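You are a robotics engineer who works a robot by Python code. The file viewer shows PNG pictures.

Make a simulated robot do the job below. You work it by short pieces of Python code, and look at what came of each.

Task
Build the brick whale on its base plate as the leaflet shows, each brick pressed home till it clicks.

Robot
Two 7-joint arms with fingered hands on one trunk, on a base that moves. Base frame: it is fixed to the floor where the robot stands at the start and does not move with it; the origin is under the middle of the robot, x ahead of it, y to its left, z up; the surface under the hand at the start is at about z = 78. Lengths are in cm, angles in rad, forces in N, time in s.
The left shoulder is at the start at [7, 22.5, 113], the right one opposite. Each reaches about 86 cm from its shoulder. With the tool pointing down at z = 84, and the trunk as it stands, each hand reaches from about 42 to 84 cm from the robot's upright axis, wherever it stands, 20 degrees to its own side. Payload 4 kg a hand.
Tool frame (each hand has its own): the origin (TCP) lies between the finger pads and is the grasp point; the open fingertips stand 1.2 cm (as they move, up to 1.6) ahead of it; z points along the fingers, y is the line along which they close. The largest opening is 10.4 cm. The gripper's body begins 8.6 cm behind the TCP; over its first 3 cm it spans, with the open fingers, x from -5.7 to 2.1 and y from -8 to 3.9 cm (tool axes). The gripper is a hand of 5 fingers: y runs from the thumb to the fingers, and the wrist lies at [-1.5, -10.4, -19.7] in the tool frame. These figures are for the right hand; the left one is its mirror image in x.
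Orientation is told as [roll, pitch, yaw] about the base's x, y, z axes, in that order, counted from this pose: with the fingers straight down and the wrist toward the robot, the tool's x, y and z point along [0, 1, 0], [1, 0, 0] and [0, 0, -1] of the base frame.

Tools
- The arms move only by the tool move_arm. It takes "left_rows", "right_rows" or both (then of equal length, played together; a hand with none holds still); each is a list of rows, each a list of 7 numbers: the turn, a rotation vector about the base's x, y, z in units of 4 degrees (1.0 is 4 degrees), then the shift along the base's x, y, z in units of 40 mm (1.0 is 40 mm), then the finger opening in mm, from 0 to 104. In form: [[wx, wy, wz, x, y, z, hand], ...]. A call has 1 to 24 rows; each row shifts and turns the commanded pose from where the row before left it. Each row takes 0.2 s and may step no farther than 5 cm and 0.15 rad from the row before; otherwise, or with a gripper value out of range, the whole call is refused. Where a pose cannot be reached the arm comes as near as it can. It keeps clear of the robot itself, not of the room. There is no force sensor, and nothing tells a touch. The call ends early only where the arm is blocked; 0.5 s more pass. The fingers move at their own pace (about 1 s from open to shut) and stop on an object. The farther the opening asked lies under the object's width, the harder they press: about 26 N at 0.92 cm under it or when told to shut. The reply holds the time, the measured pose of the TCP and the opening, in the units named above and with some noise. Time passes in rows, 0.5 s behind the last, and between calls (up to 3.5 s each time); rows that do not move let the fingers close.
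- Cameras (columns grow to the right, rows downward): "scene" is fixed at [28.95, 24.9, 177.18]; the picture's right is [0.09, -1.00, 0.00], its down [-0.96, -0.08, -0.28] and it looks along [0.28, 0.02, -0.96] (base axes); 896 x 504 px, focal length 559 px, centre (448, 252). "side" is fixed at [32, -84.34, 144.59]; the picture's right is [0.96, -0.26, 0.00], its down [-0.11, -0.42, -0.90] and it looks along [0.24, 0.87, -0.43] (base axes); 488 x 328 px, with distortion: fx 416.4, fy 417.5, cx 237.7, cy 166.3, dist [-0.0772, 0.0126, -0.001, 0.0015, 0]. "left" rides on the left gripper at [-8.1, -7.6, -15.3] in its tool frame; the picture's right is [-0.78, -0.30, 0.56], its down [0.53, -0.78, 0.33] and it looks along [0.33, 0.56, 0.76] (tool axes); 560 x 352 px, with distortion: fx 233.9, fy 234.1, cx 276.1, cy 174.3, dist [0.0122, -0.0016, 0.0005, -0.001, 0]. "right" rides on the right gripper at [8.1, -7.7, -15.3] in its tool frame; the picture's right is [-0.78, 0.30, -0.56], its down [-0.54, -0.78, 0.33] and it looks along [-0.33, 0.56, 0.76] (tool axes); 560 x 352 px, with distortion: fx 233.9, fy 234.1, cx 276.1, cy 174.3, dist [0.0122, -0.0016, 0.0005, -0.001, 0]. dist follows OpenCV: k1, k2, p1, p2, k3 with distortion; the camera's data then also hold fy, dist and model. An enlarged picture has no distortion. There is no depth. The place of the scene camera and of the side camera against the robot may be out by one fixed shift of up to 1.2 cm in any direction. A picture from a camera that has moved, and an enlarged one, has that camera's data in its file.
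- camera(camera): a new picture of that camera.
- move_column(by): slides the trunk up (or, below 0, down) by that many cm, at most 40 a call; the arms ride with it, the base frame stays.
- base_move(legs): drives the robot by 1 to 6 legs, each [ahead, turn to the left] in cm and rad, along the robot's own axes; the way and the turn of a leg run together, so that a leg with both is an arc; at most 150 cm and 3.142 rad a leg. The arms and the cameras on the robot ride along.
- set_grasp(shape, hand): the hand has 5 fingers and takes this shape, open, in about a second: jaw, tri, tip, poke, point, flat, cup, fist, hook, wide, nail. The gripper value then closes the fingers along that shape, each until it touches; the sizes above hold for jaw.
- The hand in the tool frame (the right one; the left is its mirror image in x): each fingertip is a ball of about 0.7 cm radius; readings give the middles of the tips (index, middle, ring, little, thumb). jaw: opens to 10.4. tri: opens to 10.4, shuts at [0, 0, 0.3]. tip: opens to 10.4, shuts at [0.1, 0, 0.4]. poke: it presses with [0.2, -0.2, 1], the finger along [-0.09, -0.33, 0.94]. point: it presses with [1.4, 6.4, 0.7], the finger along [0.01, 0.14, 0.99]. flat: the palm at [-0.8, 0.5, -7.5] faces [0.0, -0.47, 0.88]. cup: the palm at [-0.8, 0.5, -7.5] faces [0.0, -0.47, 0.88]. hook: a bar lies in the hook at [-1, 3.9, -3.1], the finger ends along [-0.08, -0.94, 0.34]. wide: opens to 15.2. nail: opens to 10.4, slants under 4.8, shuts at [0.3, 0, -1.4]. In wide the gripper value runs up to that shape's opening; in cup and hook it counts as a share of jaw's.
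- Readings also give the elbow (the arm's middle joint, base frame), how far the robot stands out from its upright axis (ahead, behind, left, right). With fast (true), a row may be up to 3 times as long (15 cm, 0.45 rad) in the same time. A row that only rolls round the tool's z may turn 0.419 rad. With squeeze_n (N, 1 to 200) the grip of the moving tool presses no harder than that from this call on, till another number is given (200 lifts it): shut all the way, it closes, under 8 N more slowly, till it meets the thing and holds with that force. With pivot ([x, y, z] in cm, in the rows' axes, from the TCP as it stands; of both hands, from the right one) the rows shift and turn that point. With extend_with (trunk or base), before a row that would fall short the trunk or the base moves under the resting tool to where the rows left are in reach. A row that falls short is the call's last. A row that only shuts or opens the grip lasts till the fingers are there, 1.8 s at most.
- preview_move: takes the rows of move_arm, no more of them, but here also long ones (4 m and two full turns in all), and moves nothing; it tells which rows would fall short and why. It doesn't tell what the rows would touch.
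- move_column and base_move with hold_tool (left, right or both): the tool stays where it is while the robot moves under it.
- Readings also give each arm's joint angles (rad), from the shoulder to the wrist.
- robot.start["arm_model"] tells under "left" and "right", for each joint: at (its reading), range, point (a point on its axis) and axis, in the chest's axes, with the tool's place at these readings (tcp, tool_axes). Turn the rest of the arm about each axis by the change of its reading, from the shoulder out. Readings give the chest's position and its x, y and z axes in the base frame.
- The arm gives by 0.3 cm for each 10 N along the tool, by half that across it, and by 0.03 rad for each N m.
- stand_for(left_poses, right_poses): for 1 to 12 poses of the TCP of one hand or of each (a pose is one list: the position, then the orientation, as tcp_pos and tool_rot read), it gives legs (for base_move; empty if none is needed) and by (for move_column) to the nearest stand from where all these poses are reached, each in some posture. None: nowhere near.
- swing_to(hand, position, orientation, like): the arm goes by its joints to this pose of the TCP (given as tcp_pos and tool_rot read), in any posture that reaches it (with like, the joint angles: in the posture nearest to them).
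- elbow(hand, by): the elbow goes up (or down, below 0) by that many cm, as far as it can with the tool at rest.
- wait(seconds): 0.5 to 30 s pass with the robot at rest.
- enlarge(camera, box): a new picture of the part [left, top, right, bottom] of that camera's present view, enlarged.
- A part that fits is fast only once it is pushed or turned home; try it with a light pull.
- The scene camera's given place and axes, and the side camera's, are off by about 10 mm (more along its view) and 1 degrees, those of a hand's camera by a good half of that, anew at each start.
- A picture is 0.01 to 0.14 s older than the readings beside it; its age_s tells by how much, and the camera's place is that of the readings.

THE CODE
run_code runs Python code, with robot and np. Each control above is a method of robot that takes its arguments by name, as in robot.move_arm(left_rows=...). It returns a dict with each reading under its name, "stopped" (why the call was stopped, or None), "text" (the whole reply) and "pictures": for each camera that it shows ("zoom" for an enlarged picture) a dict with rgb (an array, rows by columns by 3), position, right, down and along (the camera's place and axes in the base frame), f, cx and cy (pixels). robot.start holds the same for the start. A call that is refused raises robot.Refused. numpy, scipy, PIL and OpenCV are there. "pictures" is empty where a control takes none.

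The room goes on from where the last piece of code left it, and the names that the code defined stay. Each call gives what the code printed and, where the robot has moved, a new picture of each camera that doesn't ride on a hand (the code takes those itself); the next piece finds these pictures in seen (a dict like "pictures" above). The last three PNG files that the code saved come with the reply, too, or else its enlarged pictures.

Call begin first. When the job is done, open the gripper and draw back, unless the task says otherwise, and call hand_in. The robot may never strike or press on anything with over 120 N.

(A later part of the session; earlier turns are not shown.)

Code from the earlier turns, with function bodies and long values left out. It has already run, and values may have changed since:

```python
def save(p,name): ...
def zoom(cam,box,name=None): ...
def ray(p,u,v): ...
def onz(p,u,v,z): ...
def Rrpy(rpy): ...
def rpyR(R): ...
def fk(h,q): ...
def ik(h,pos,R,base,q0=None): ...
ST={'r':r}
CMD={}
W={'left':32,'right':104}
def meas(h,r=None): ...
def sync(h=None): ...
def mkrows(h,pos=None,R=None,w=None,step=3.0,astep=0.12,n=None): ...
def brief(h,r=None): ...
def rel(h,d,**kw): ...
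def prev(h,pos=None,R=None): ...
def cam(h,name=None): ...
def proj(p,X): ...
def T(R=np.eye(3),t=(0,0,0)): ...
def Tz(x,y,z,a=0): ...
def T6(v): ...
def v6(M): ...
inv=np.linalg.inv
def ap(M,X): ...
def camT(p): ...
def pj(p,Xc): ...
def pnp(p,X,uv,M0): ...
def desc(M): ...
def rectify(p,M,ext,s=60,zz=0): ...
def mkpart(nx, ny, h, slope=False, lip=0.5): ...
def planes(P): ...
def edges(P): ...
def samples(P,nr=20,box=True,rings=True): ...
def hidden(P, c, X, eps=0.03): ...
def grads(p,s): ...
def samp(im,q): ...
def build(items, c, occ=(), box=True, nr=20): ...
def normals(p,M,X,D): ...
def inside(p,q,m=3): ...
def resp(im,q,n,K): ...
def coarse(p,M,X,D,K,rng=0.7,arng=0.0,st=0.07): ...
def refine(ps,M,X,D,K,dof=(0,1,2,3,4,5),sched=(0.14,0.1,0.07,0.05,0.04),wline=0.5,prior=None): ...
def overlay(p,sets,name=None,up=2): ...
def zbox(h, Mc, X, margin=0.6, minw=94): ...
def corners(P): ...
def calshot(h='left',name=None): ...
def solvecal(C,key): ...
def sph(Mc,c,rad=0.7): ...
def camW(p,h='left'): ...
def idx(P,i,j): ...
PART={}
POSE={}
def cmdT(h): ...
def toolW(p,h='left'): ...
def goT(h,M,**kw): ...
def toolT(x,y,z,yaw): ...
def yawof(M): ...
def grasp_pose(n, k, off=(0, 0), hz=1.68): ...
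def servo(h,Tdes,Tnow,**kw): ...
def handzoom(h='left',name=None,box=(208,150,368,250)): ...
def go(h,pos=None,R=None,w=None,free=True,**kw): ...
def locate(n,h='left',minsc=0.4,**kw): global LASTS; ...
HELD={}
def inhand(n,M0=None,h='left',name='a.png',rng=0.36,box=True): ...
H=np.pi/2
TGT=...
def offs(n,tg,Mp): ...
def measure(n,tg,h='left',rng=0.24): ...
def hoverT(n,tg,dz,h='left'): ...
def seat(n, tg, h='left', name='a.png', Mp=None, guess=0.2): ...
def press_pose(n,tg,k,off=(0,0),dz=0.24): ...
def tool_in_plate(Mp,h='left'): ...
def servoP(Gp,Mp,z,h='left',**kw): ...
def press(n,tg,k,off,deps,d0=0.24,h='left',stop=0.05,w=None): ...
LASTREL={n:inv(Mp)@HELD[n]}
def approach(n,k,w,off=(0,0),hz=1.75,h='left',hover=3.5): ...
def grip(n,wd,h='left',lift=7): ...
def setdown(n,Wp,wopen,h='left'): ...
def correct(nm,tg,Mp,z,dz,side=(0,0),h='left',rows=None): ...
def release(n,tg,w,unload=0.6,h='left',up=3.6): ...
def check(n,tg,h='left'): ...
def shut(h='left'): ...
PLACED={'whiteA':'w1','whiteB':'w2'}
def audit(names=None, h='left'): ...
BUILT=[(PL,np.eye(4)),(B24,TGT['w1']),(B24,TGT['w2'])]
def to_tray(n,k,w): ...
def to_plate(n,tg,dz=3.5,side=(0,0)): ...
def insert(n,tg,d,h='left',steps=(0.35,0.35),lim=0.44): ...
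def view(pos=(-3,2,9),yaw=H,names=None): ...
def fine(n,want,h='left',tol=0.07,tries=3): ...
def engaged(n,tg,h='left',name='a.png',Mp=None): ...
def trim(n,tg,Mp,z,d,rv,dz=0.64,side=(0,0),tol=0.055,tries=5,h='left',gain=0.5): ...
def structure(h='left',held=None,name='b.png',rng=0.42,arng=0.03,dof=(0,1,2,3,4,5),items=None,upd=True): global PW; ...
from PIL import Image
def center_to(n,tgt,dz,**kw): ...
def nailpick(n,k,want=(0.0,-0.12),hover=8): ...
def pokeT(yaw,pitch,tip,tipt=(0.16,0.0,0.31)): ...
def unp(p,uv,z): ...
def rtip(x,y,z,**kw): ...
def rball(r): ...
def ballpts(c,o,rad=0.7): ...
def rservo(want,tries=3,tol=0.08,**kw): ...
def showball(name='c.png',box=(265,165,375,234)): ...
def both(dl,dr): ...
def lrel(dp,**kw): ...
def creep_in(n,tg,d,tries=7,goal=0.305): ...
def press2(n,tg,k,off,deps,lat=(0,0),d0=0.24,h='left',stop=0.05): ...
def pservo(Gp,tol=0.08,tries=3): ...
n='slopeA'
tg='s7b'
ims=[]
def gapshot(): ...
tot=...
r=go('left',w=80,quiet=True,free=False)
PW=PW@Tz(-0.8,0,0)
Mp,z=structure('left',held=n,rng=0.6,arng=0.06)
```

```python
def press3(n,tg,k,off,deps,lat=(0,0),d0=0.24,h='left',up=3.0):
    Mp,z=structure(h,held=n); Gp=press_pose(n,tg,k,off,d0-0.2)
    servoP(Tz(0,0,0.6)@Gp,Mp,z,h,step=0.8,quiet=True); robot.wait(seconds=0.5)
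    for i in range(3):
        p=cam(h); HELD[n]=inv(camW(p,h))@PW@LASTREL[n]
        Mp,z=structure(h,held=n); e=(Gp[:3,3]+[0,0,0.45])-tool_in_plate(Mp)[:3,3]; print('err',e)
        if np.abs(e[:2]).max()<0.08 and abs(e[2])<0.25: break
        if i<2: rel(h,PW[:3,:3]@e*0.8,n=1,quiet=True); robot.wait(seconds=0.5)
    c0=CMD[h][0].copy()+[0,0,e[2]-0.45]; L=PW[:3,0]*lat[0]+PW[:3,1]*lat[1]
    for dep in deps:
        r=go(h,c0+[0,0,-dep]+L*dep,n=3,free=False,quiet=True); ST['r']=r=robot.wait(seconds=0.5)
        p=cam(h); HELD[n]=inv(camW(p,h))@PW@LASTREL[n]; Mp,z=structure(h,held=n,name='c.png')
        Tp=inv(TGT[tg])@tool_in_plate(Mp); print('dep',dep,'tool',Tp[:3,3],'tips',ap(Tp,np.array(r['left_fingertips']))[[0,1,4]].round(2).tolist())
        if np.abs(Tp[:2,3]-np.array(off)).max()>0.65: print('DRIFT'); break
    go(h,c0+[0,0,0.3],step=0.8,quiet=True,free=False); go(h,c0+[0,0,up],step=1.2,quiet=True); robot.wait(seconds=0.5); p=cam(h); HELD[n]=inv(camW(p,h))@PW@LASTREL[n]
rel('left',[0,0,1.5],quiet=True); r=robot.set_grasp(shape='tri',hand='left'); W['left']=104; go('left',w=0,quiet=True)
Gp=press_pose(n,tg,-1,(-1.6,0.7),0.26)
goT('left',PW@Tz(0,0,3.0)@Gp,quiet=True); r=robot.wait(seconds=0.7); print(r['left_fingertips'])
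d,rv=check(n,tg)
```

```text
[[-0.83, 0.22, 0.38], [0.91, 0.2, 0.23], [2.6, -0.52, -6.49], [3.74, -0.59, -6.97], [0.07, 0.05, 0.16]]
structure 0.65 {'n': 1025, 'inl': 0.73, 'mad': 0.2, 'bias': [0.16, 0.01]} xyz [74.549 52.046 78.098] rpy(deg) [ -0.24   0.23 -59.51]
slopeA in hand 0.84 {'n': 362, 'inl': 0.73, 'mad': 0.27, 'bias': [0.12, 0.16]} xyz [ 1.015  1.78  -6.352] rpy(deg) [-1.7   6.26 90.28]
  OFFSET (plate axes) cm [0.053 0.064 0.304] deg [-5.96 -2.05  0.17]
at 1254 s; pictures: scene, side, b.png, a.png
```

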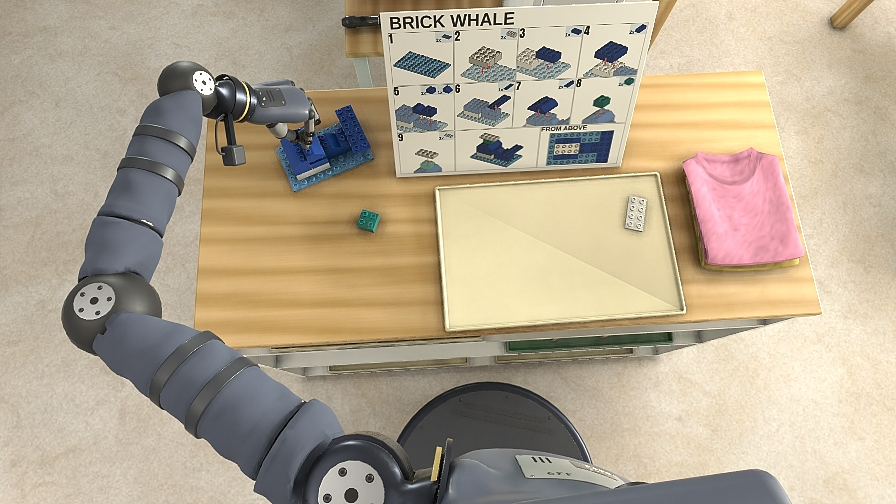

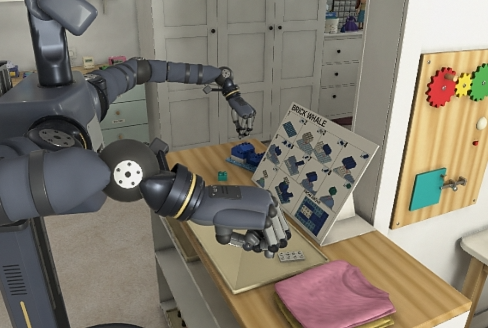

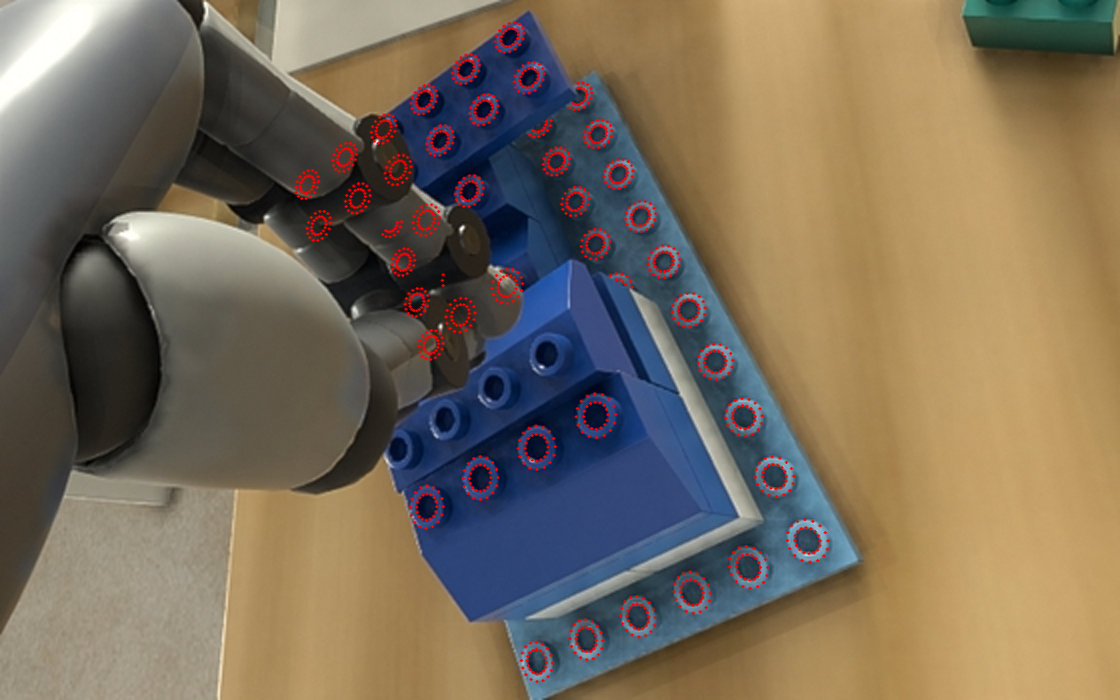

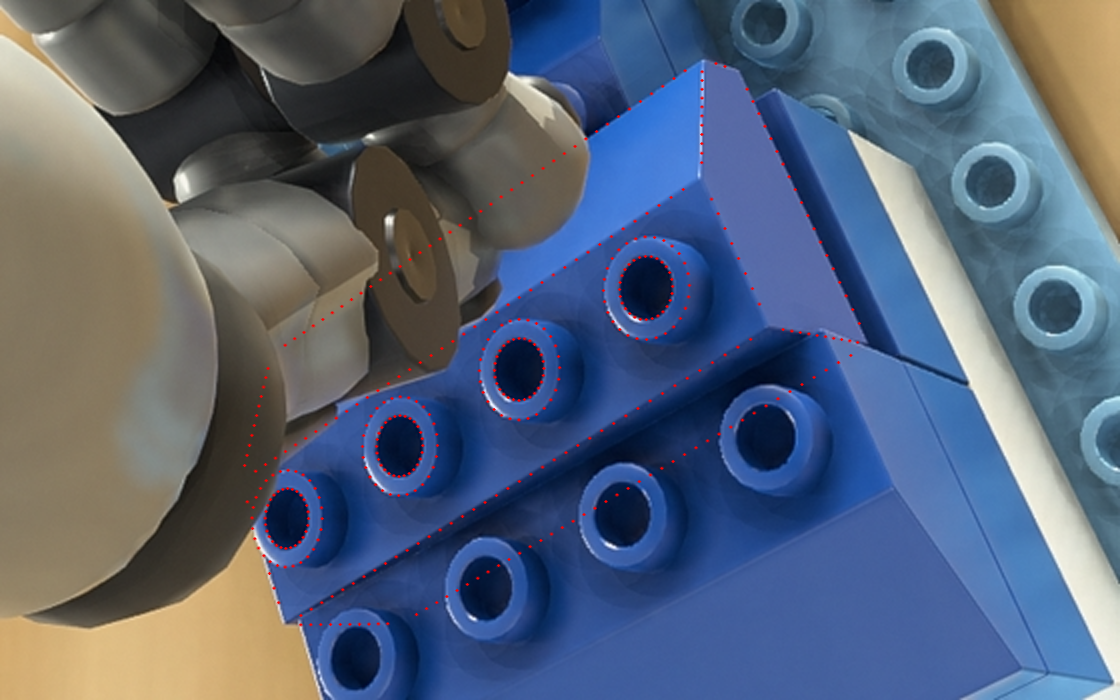

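```python
press3(n,tg,-1,(-1.45,0.85),[0.7,1.2,1.7],lat=(0,0),d0=0.55)
LASTREL[n]=Tz(0,0,0.12)@TGT[tg]; d,rv=check(n,tg)
```

```text
structure 0.67 {'n': 1028, 'inl': 0.73, 'mad': 0.19, 'bias': [0.16, 0.01]} xyz [74.549 52.047 78.099] rpy(deg) [ -0.24   0.24 -59.51]
structure 0.64 {'n': 1027, 'inl': 0.73, 'mad': 0.2, 'bias': [0.18, -0.01]} xyz [74.595 52.024 78.168] rpy(deg) [ -0.23   0.23 -59.69]
err [-0.12  -0.025 -0.286]
structure 0.67 {'n': 1029, 'inl': 0.73, 'mad': 0.2, 'bias': [0.18, -0.01]} xyz [74.61  52.077 78.212] rpy(deg) [ -0.1    0.16 -59.61]
err [0.006 0.006 0.027]
structure 0.6 {'n': 995, 'inl': 0.72, 'mad': 0.2, 'bias': [0.18, -0.02]} xyz [74.452 52.016 78.025] rpy(deg) [ -0.19   0.28 -59.6 ]
dep 0.7 tool [-1.649  0.732  3.483] tips [[-2.56, 0.66, 3.19], [-0.74, 0.54, 3.26], [-1.58, 0.68, 3.32]]
structure 0.67 {'n': 1035, 'inl': 0.73, 'mad': 0.22, 'bias': [0.23, -0.0]} xyz [74.61  52.183 78.068] rpy(deg) [ -0.07   0.21 -59.63]
dep 1.2 tool [-1.592  0.675  3.419] tips [[-2.53, 0.8, 3.16], [-0.68, 0.48, 3.2], [-1.6, 0.56, 3.41]]
structure 0.68 {'n': 1038, 'inl': 0.73, 'mad': 0.22, 'bias': [0.21, 0.01]} xyz [74.601 52.087 78.088] rpy(deg) [ -0.18   0.17 -59.57]
dep 1.7 tool [-1.52   0.62   3.272] tips [[-2.46, 0.74, 3.01], [-0.59, 0.42, 3.06], [-1.54, 0.46, 3.27]]
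structure 0.66 {'n': 1073, 'inl': 0.76, 'mad': 0.19, 'bias': [0.16, 0.01]} xyz [74.601 52.076 78.115] rpy(deg) [ -0.02   0.23 -59.73]
slopeA in hand 0.84 {'n': 373, 'inl': 0.73, 'mad': 0.26, 'bias': [0.11, 0.23]} xyz [ 0.991  1.597 -6.743] rpy(deg) [-2.01 -1.29 89.77]
  OFFSET (plate axes) cm [ 0.047  0.069 -0.018] deg [ 1.3  -1.84  0.2 ]
at 1265 s; pictures: scene, side, c.png, b.png, a.png
```

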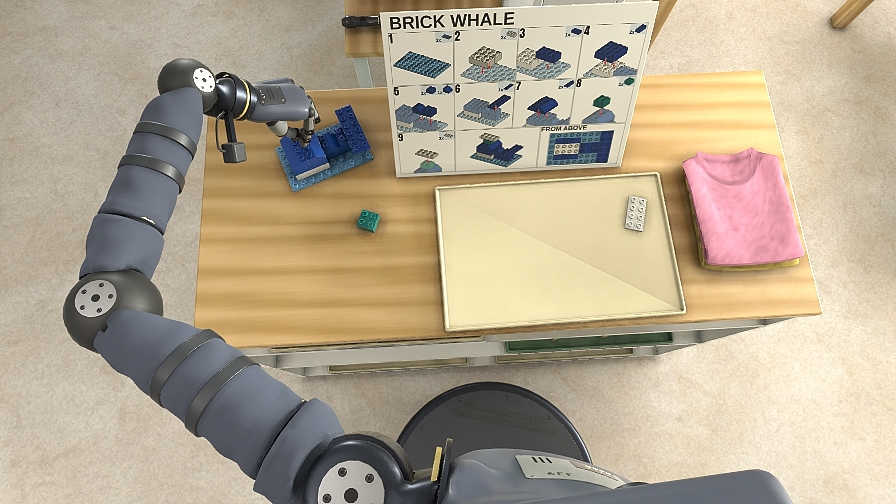

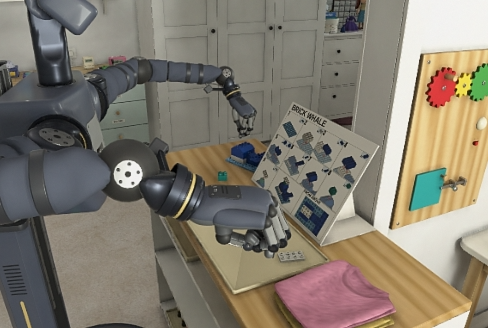

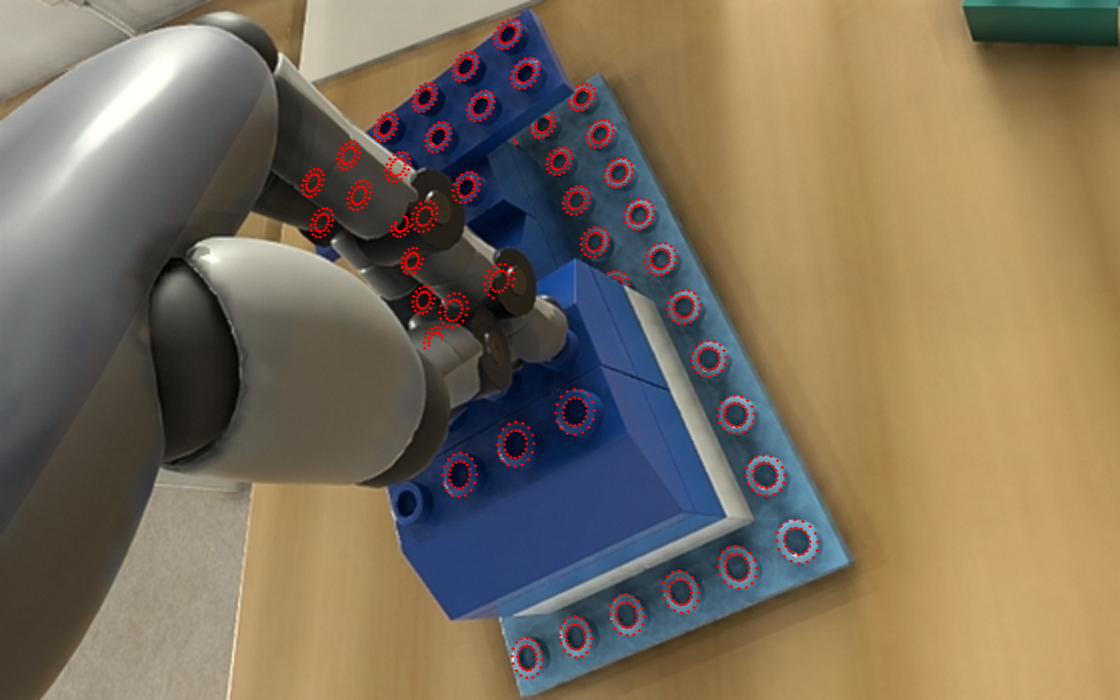

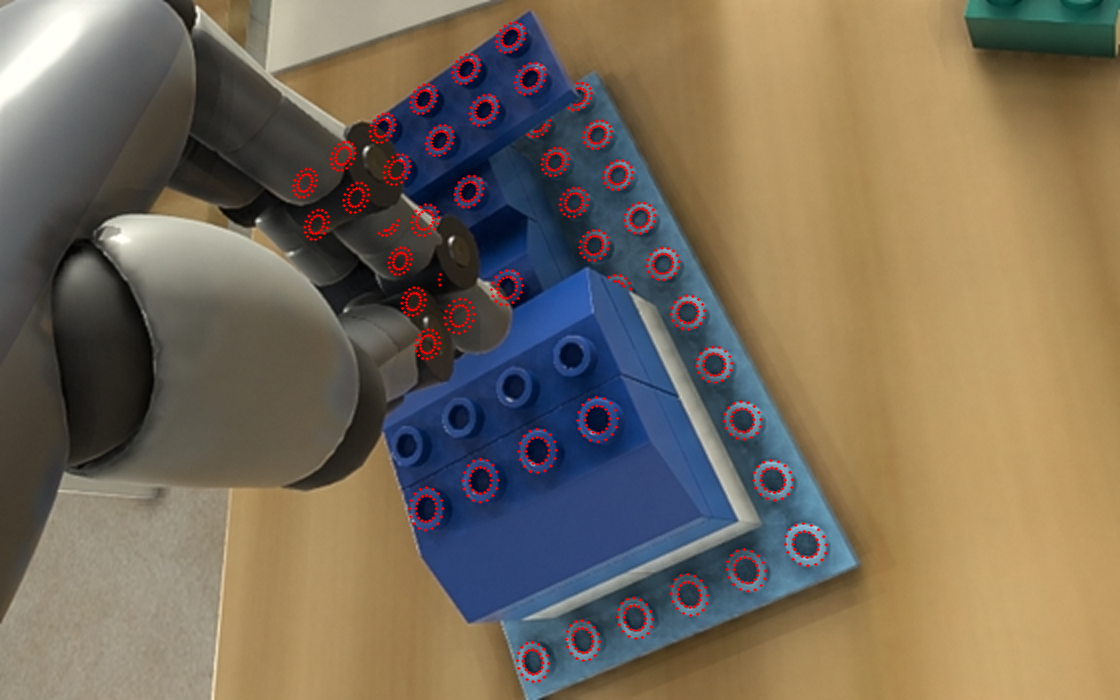

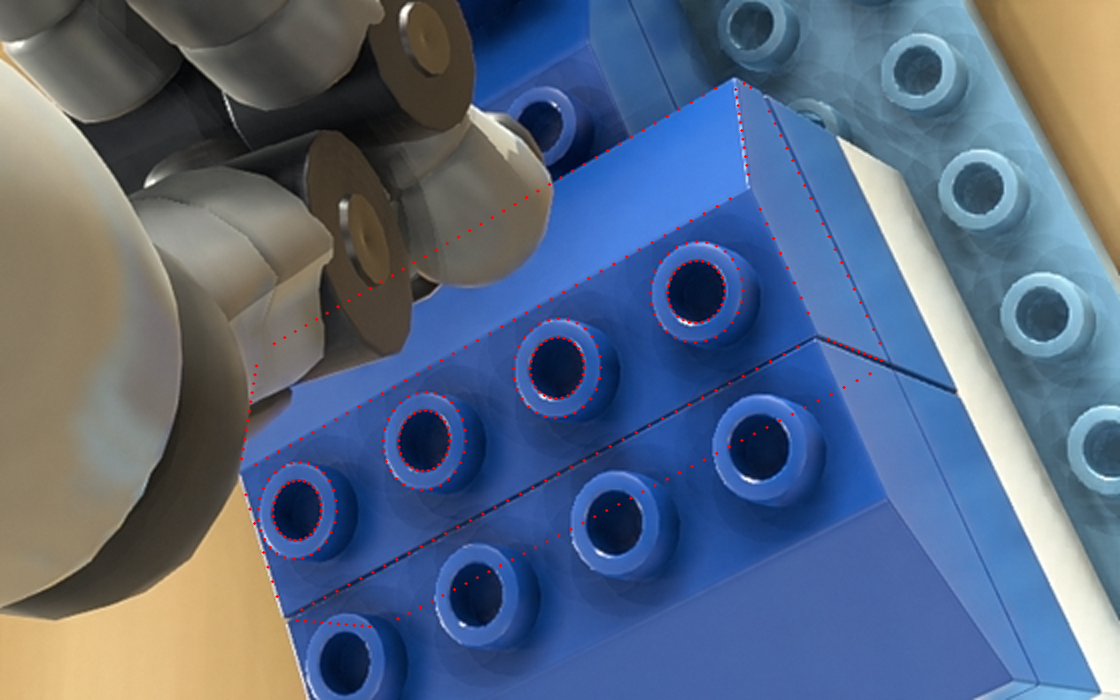

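```python
press3(n,tg,-1,(0.1,0.8),[1.2,1.8,2.2],lat=(0.03,0),d0=0.15)
LASTREL[n]=Tz(0,0,0.0)@TGT[tg]; d,rv=check(n,tg)
rel('left',[0,0,2],quiet=True)
goT('left',PW@toolT(-3.0,0,11.5,H),quiet=True); robot.wait(seconds=0.7)
LASTREL[n]=TGT[tg].copy(); d,rv=check(n,tg)
```

```text
structure 0.67 {'n': 1067, 'inl': 0.76, 'mad': 0.19, 'bias': [0.17, 0.01]} xyz [74.601 52.076 78.115] rpy(deg) [ -0.02   0.22 -59.73]
structure 0.7 {'n': 1112, 'inl': 0.79, 'mad': 0.2, 'bias': [0.22, -0.01]} xyz [74.479 52.11  77.929] rpy(deg) [ -0.16   0.2  -59.76]
err [-0.162 -0.02  -0.076]
structure 0.67 {'n': 1128, 'inl': 0.8, 'mad': 0.21, 'bias': [0.22, -0.03]} xyz [74.633 52.162 78.116] rpy(deg) [ -0.03   0.18 -59.73]
err [-0.03   0.021 -0.065]
structure 0.73 {'n': 1110, 'inl': 0.78, 'mad': 0.21, 'bias': [0.24, -0.01]} xyz [74.612 52.12  78.042] rpy(deg) [ -0.1    0.23 -59.83]
dep 1.2 tool [0.039 0.609 3.381] tips [[-0.8, 0.73, 3.22], [0.88, 0.42, 3.23], [0.07, 0.34, 3.33]]
structure 0.75 {'n': 1110, 'inl': 0.79, 'mad': 0.21, 'bias': [0.22, -0.01]} xyz [74.625 52.072 78.044] rpy(deg) [ -0.1    0.16 -59.68]
dep 1.8 tool [0.036 0.483 3.294] tips [[-0.83, 0.7, 3.09], [0.88, 0.29, 3.15], [0.07, 0.21, 3.25]]
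structure 0.76 {'n': 1110, 'inl': 0.79, 'mad': 0.21, 'bias': [0.22, -0.01]} xyz [74.516 52.271 78.035] rpy(deg) [ -0.1    0.15 -59.67]
dep 2.2 tool [0.013 0.409 3.265] tips [[-0.68, 0.67, 3.05], [0.85, 0.22, 3.12], [0.1, 0.2, 3.31]]
structure 0.77 {'n': 1113, 'inl': 0.82, 'mad': 0.17, 'bias': [0.17, 0.01]} xyz [74.6   52.097 78.153] rpy(deg) [ -0.1    0.14 -59.78]
slopeA in hand 0.86 {'n': 354, 'inl': 0.71, 'mad': 0.28, 'bias': [0.12, 0.29]} xyz [ 0.849  0.048 -6.554] rpy(deg) [-0.59 -0.57 90.27]
  OFFSET (plate axes) cm [ 0.032  0.04  -0.075] deg [ 0.52 -0.39  0.25]
structure 0.86 {'n': 1051, 'inl': 0.92, 'mad': 0.18, 'bias': [0.01, 0.11]} xyz [74.72  52.208 78.048] rpy(deg) [ -0.09  -0.02 -59.86]
slopeA in hand 0.83 {'n': 388, 'inl': 0.81, 'mad': 0.28, 'bias': [0.09, 0.32]} xyz [ 0.193 -1.404 -7.122] rpy(deg) [ 0.82 -0.49  0.17]
  OFFSET (plate axes) cm [-0.054  0.031 -0.069] deg [0.5  0.89 0.04]
at 1280 s; pictures: scene, side, c.png, b.png, a.png
```

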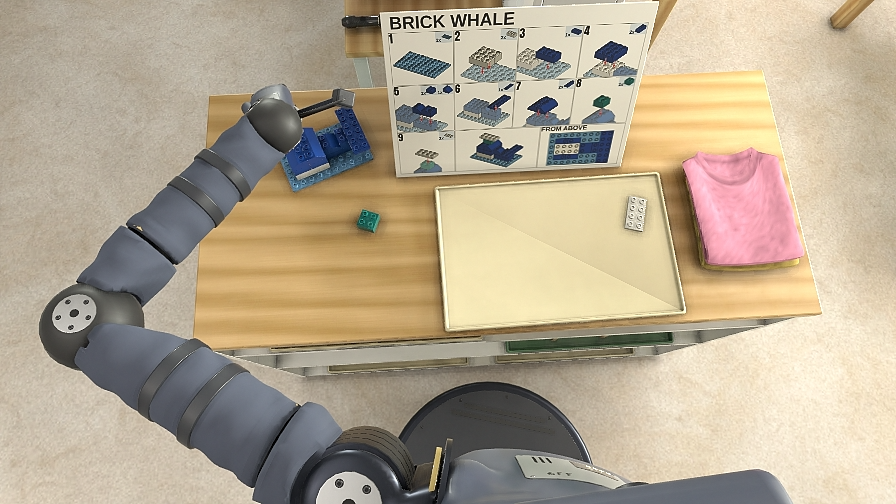

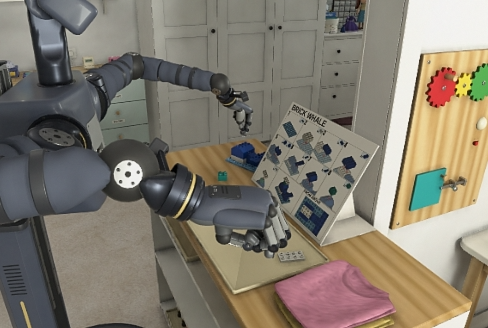

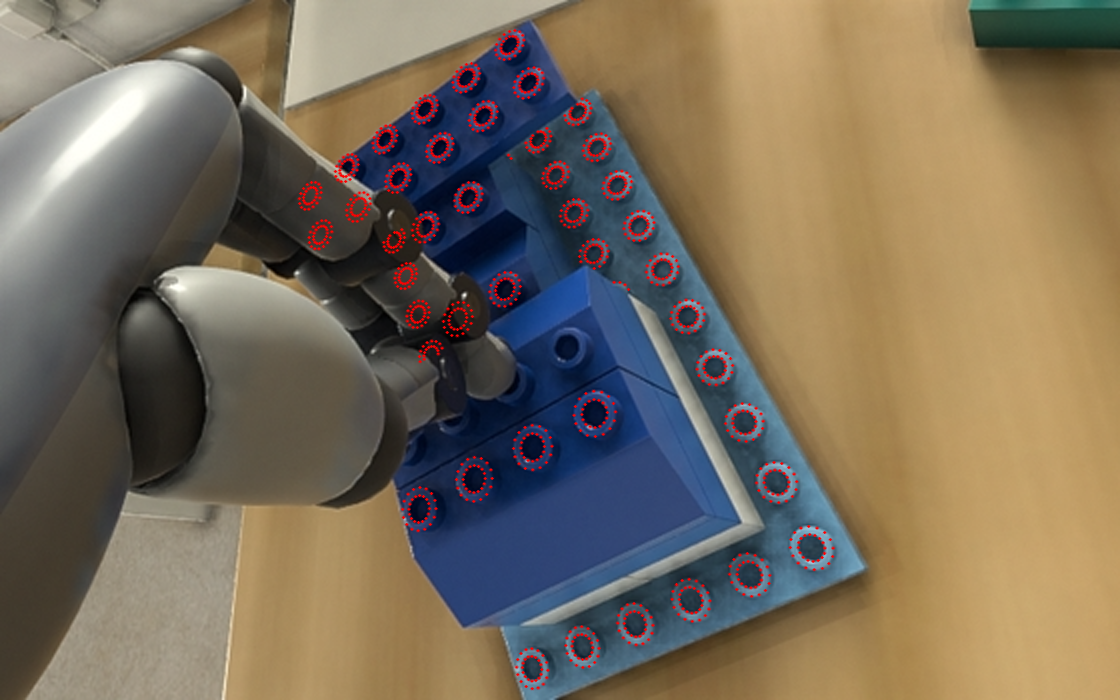

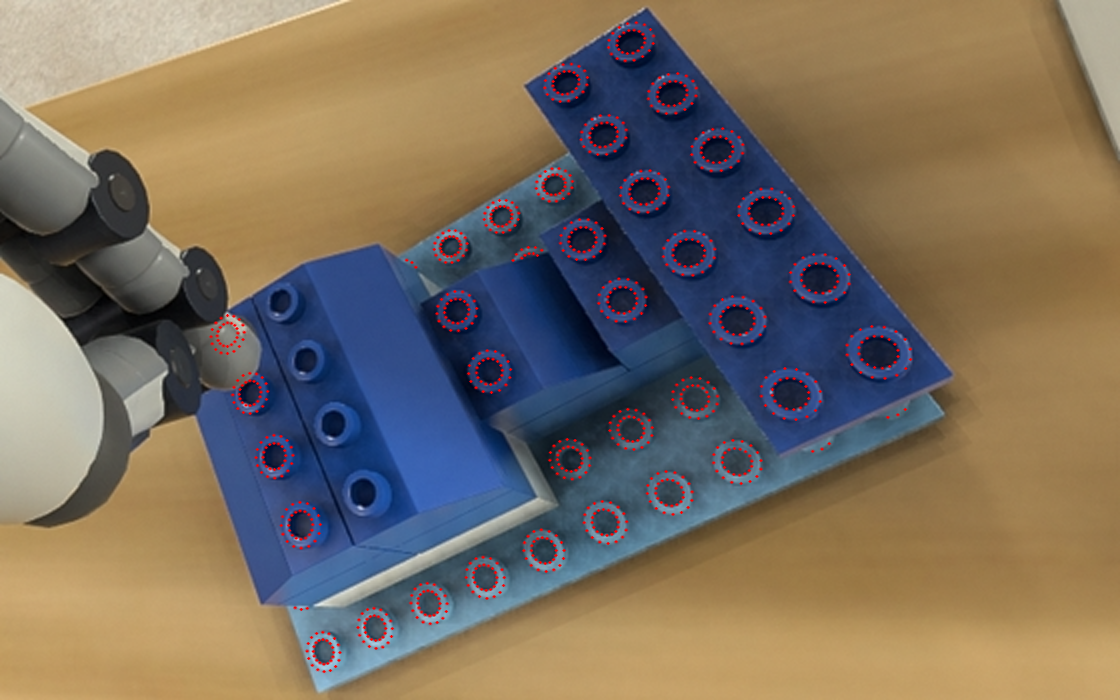

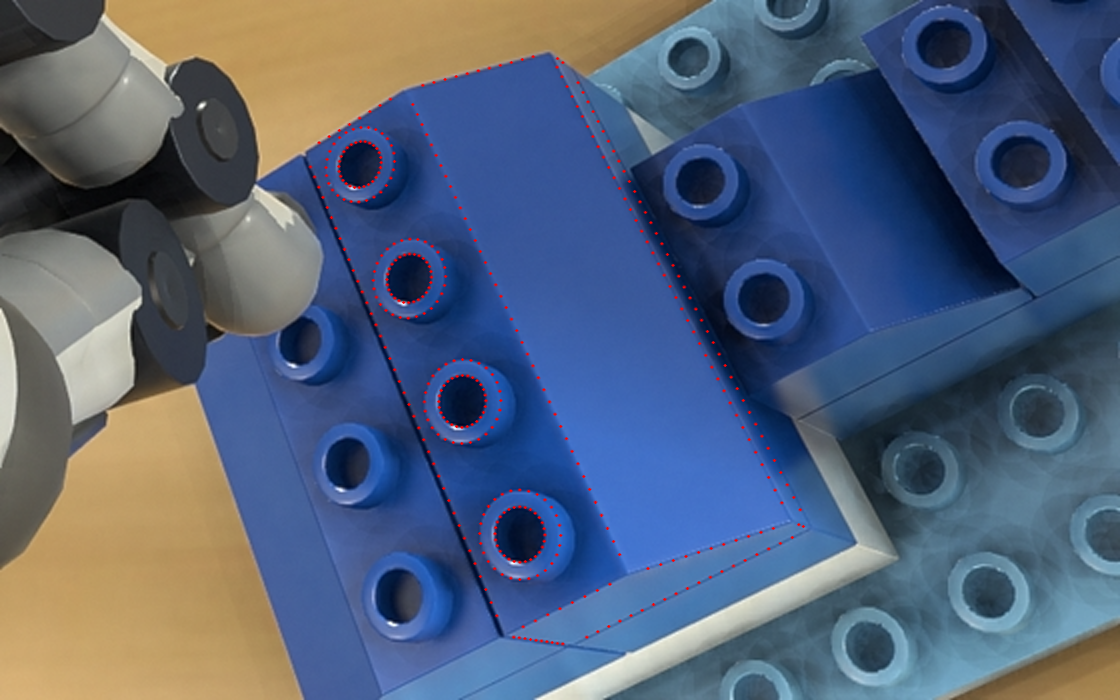

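```python
PLACED[n]=tg; BUILT.append((PART[n],TGT[tg]))
goT('left',PW@toolT(-5.5,-1.0,9.5,H),w=90,quiet=True); robot.wait(seconds=0.7)
Mp,z=structure('left',name='d.png')
def zoomat(Mp,pts,name,m=0.4):
    z=zoom('left',zbox('left',Mp,np.array(pts,float),m)); im=Image.fromarray(z['rgb']).resize((1120,704),Image.LANCZOS); a=np.asarray(im).astype(float); a=np.clip((a/255)**0.6*255,0,255); Image.fromarray(a.astype(np.uint8)).save(name)
zoomat(Mp,[[0,3.2,4.4],[0,0.5,4.4],[0,3.2,3.6],[-1,3,5.8]],'a.png')
zoomat(Mp,[[0,-3.2,4.4],[0,-0.5,4.4],[-3.2,-3.2,4.4],[0,-3.2,3.6]],'b.png')
zoomat(Mp,[[-3.2,3.2,6.4],[-3.2,-3.2,6.4]],'c.png')
```

```text
structure 0.9 {'n': 1207, 'inl': 0.94, 'mad': 0.18, 'bias': [0.05, 0.07]} xyz [74.743 52.056 78.073] rpy(deg) [ -0.09  -0.02 -59.75]
at 1281 s; pictures: scene, side, a.png, b.png, c.png
```

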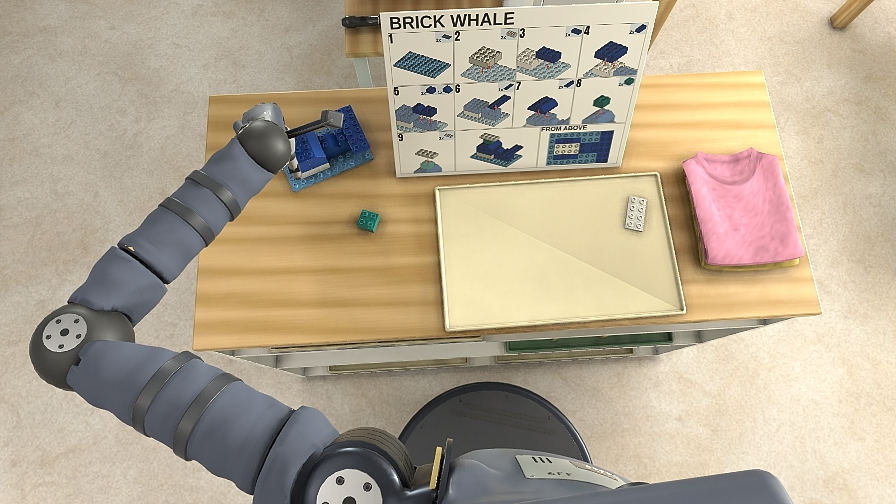

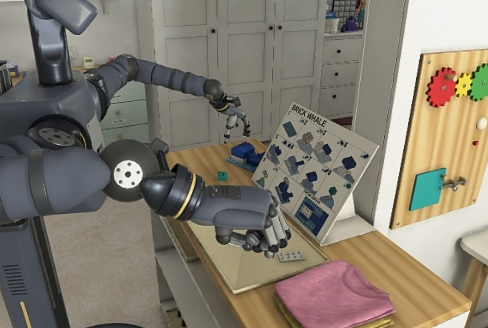

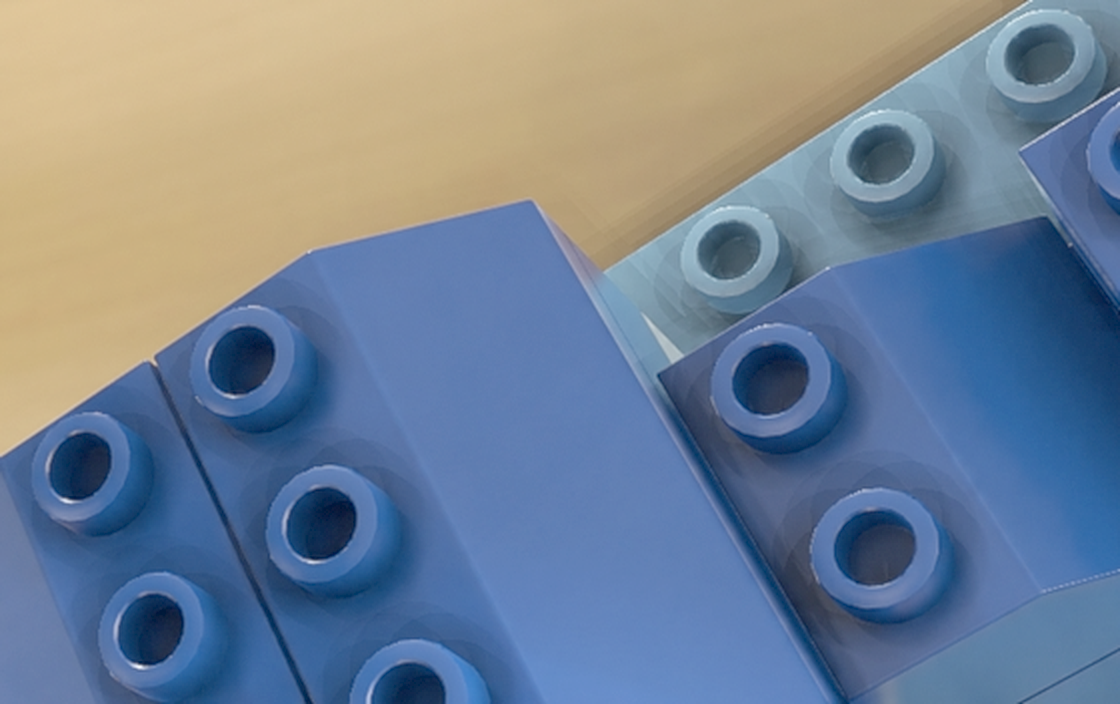

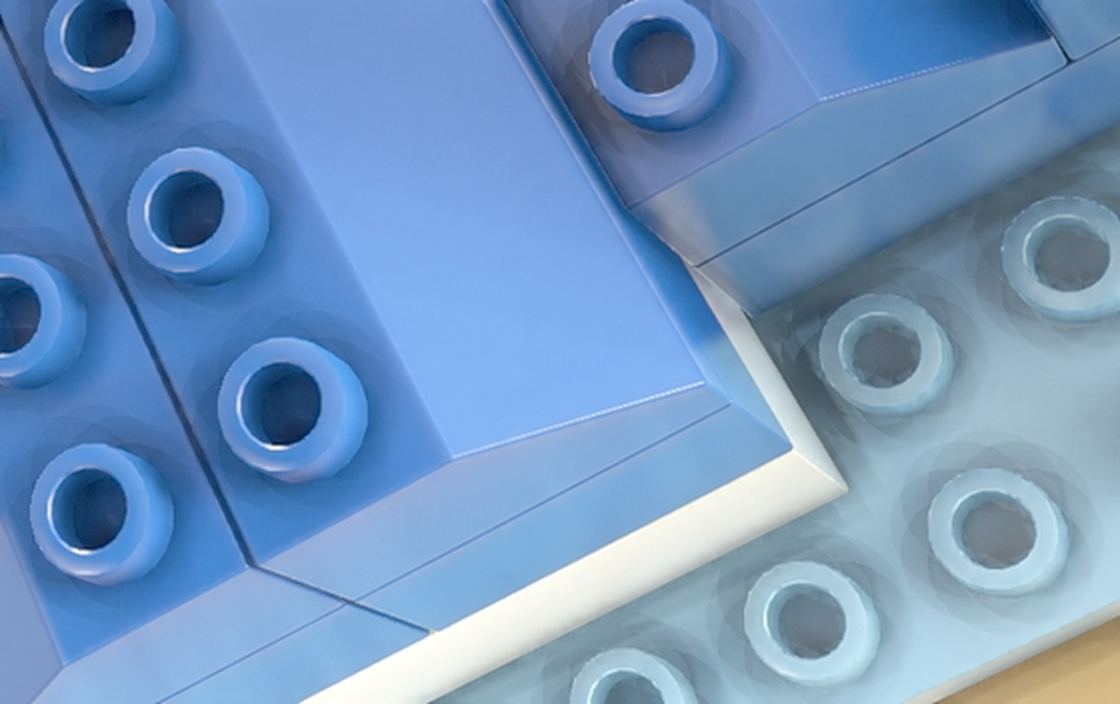

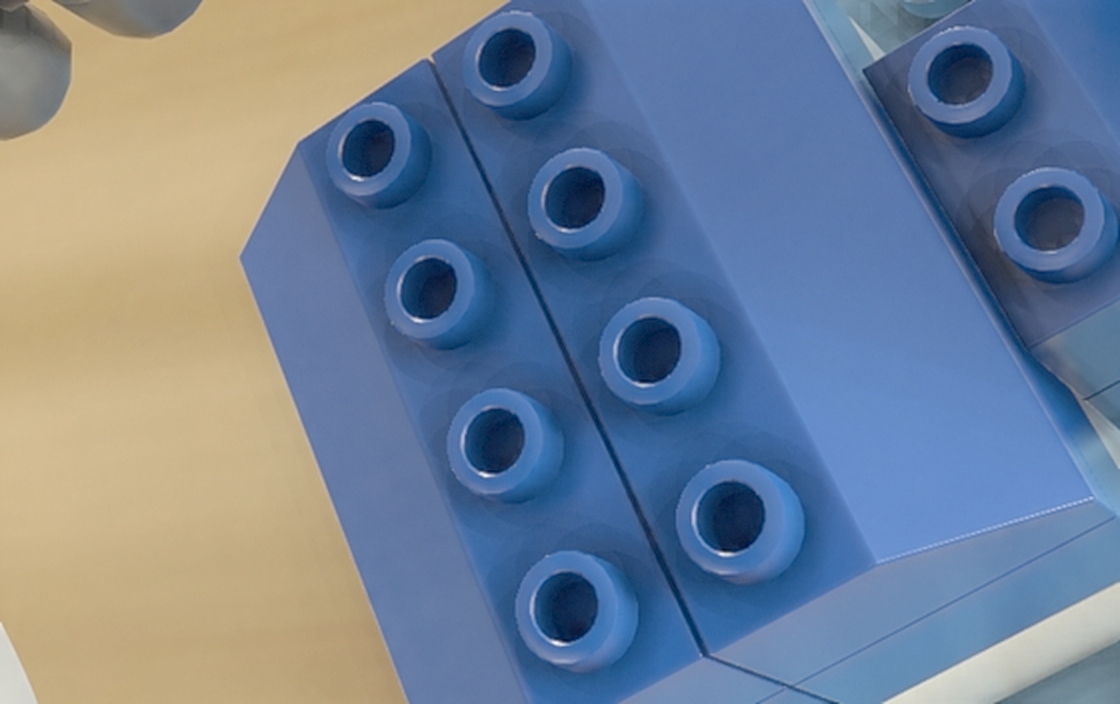

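```python
n='green'; tg='g8'; print(desc(TGT[tg]))
POSE[n]=Tz(62.03,42.0,77.97,np.radians(-103.7))
c=CMD['left'][0].copy(); c[2]=91; go('left',c,quiet=True)
go('left',[62,42,90],-0.24,w=47,quiet=True); go('left',[62,42,85],quiet=True); robot.wait(seconds=0.5)
POSE[n]=locate(n,rng=0.9,arng=0.2,name='a.png')[0]
approach(n,1,47,off=(0.05,0.0),hz=1.85)
fine(n,(0.1,0.05,-1.85),tol=0.08,tries=3)
grip(n,32)
```

```text
xyz [-3.2    0.     6.315] rpy(deg) [0. 0. 0.]
green 0.81 {'n': 154, 'inl': 0.95, 'mad': 0.14, 'bias': [-0.06, 0.13]} xyz [61.983 42.057 77.895] rpy(deg) [   0.      0.   -103.03]
yaw [ 0.     0.    -0.227]
green 0.81 {'n': 153, 'inl': 0.94, 'mad': 0.12, 'bias': [-0.04, 0.08]} xyz [61.985 41.846 77.913] rpy(deg) [   0.     -0.   -103.13]
green 0.74 {'n': 153, 'inl': 0.93, 'mad': 0.14, 'bias': [-0.04, 0.07]} xyz [61.95  42.039 77.786] rpy(deg) [   0.      0.   -103.13]
left tcp [61.97, 41.88, 79.8] rot [-0.006, -0.005, -0.222] w 4.6 | cmd [62.16 41.86 80.1 ] [-0.007 -0.005 -0.224] q [ 1.46  1.44 -1.93  2.1   0.75 -0.69  0.94] stop None
green in hand 0.74 {'n': 325, 'inl': 0.83, 'mad': 0.26, 'bias': [-0.06, 0.19]} xyz [ 0.06   0.258 -1.931] rpy(deg) [ -0.2    0.77 -90.2 ]
green in hand 0.73 {'n': 328, 'inl': 0.84, 'mad': 0.25, 'bias': [-0.07, 0.18]} xyz [ 0.062  0.259 -1.935] rpy(deg) [ -0.21   0.77 -90.2 ]
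green in hand 0.73 {'n': 333, 'inl': 0.85, 'mad': 0.26, 'bias': [-0.08, 0.18]} xyz [ 0.015 -0.014 -1.917] rpy(deg) [ -0.24   0.79 -90.21]
green in hand 0.74 {'n': 331, 'inl': 0.85, 'mad': 0.26, 'bias': [-0.02, 0.22]} xyz [ 0.113  0.022 -1.913] rpy(deg) [ -0.23   0.76 -90.23]
2.47 [[-0.85, 1.97, 0.38], [0.87, 1.98, 0.37], [2.56, -0.7, -5.98], [3.57, -0.67, -6.64], [0.03, -2.12, 0.34]]
left tcp [61.88, 42.16, 86.93] rot [-0.004, -0.005, -0.222] w 2.51 | cmd [62.08 42.01 86.96] [-0.007 -0.005 -0.224] q [ 1.57  1.52 -1.81  2.18  1.   -0.84  0.74] stop None
green in hand 0.77 {'n': 313, 'inl': 0.79, 'mad': 0.25, 'bias': [-0.07, 0.21]} xyz [ 0.052  0.032 -1.886] rpy(deg) [  0.06   1.73 -90.24]
at 1296 s; pictures: scene, side, a.png, b.png, c.png
```

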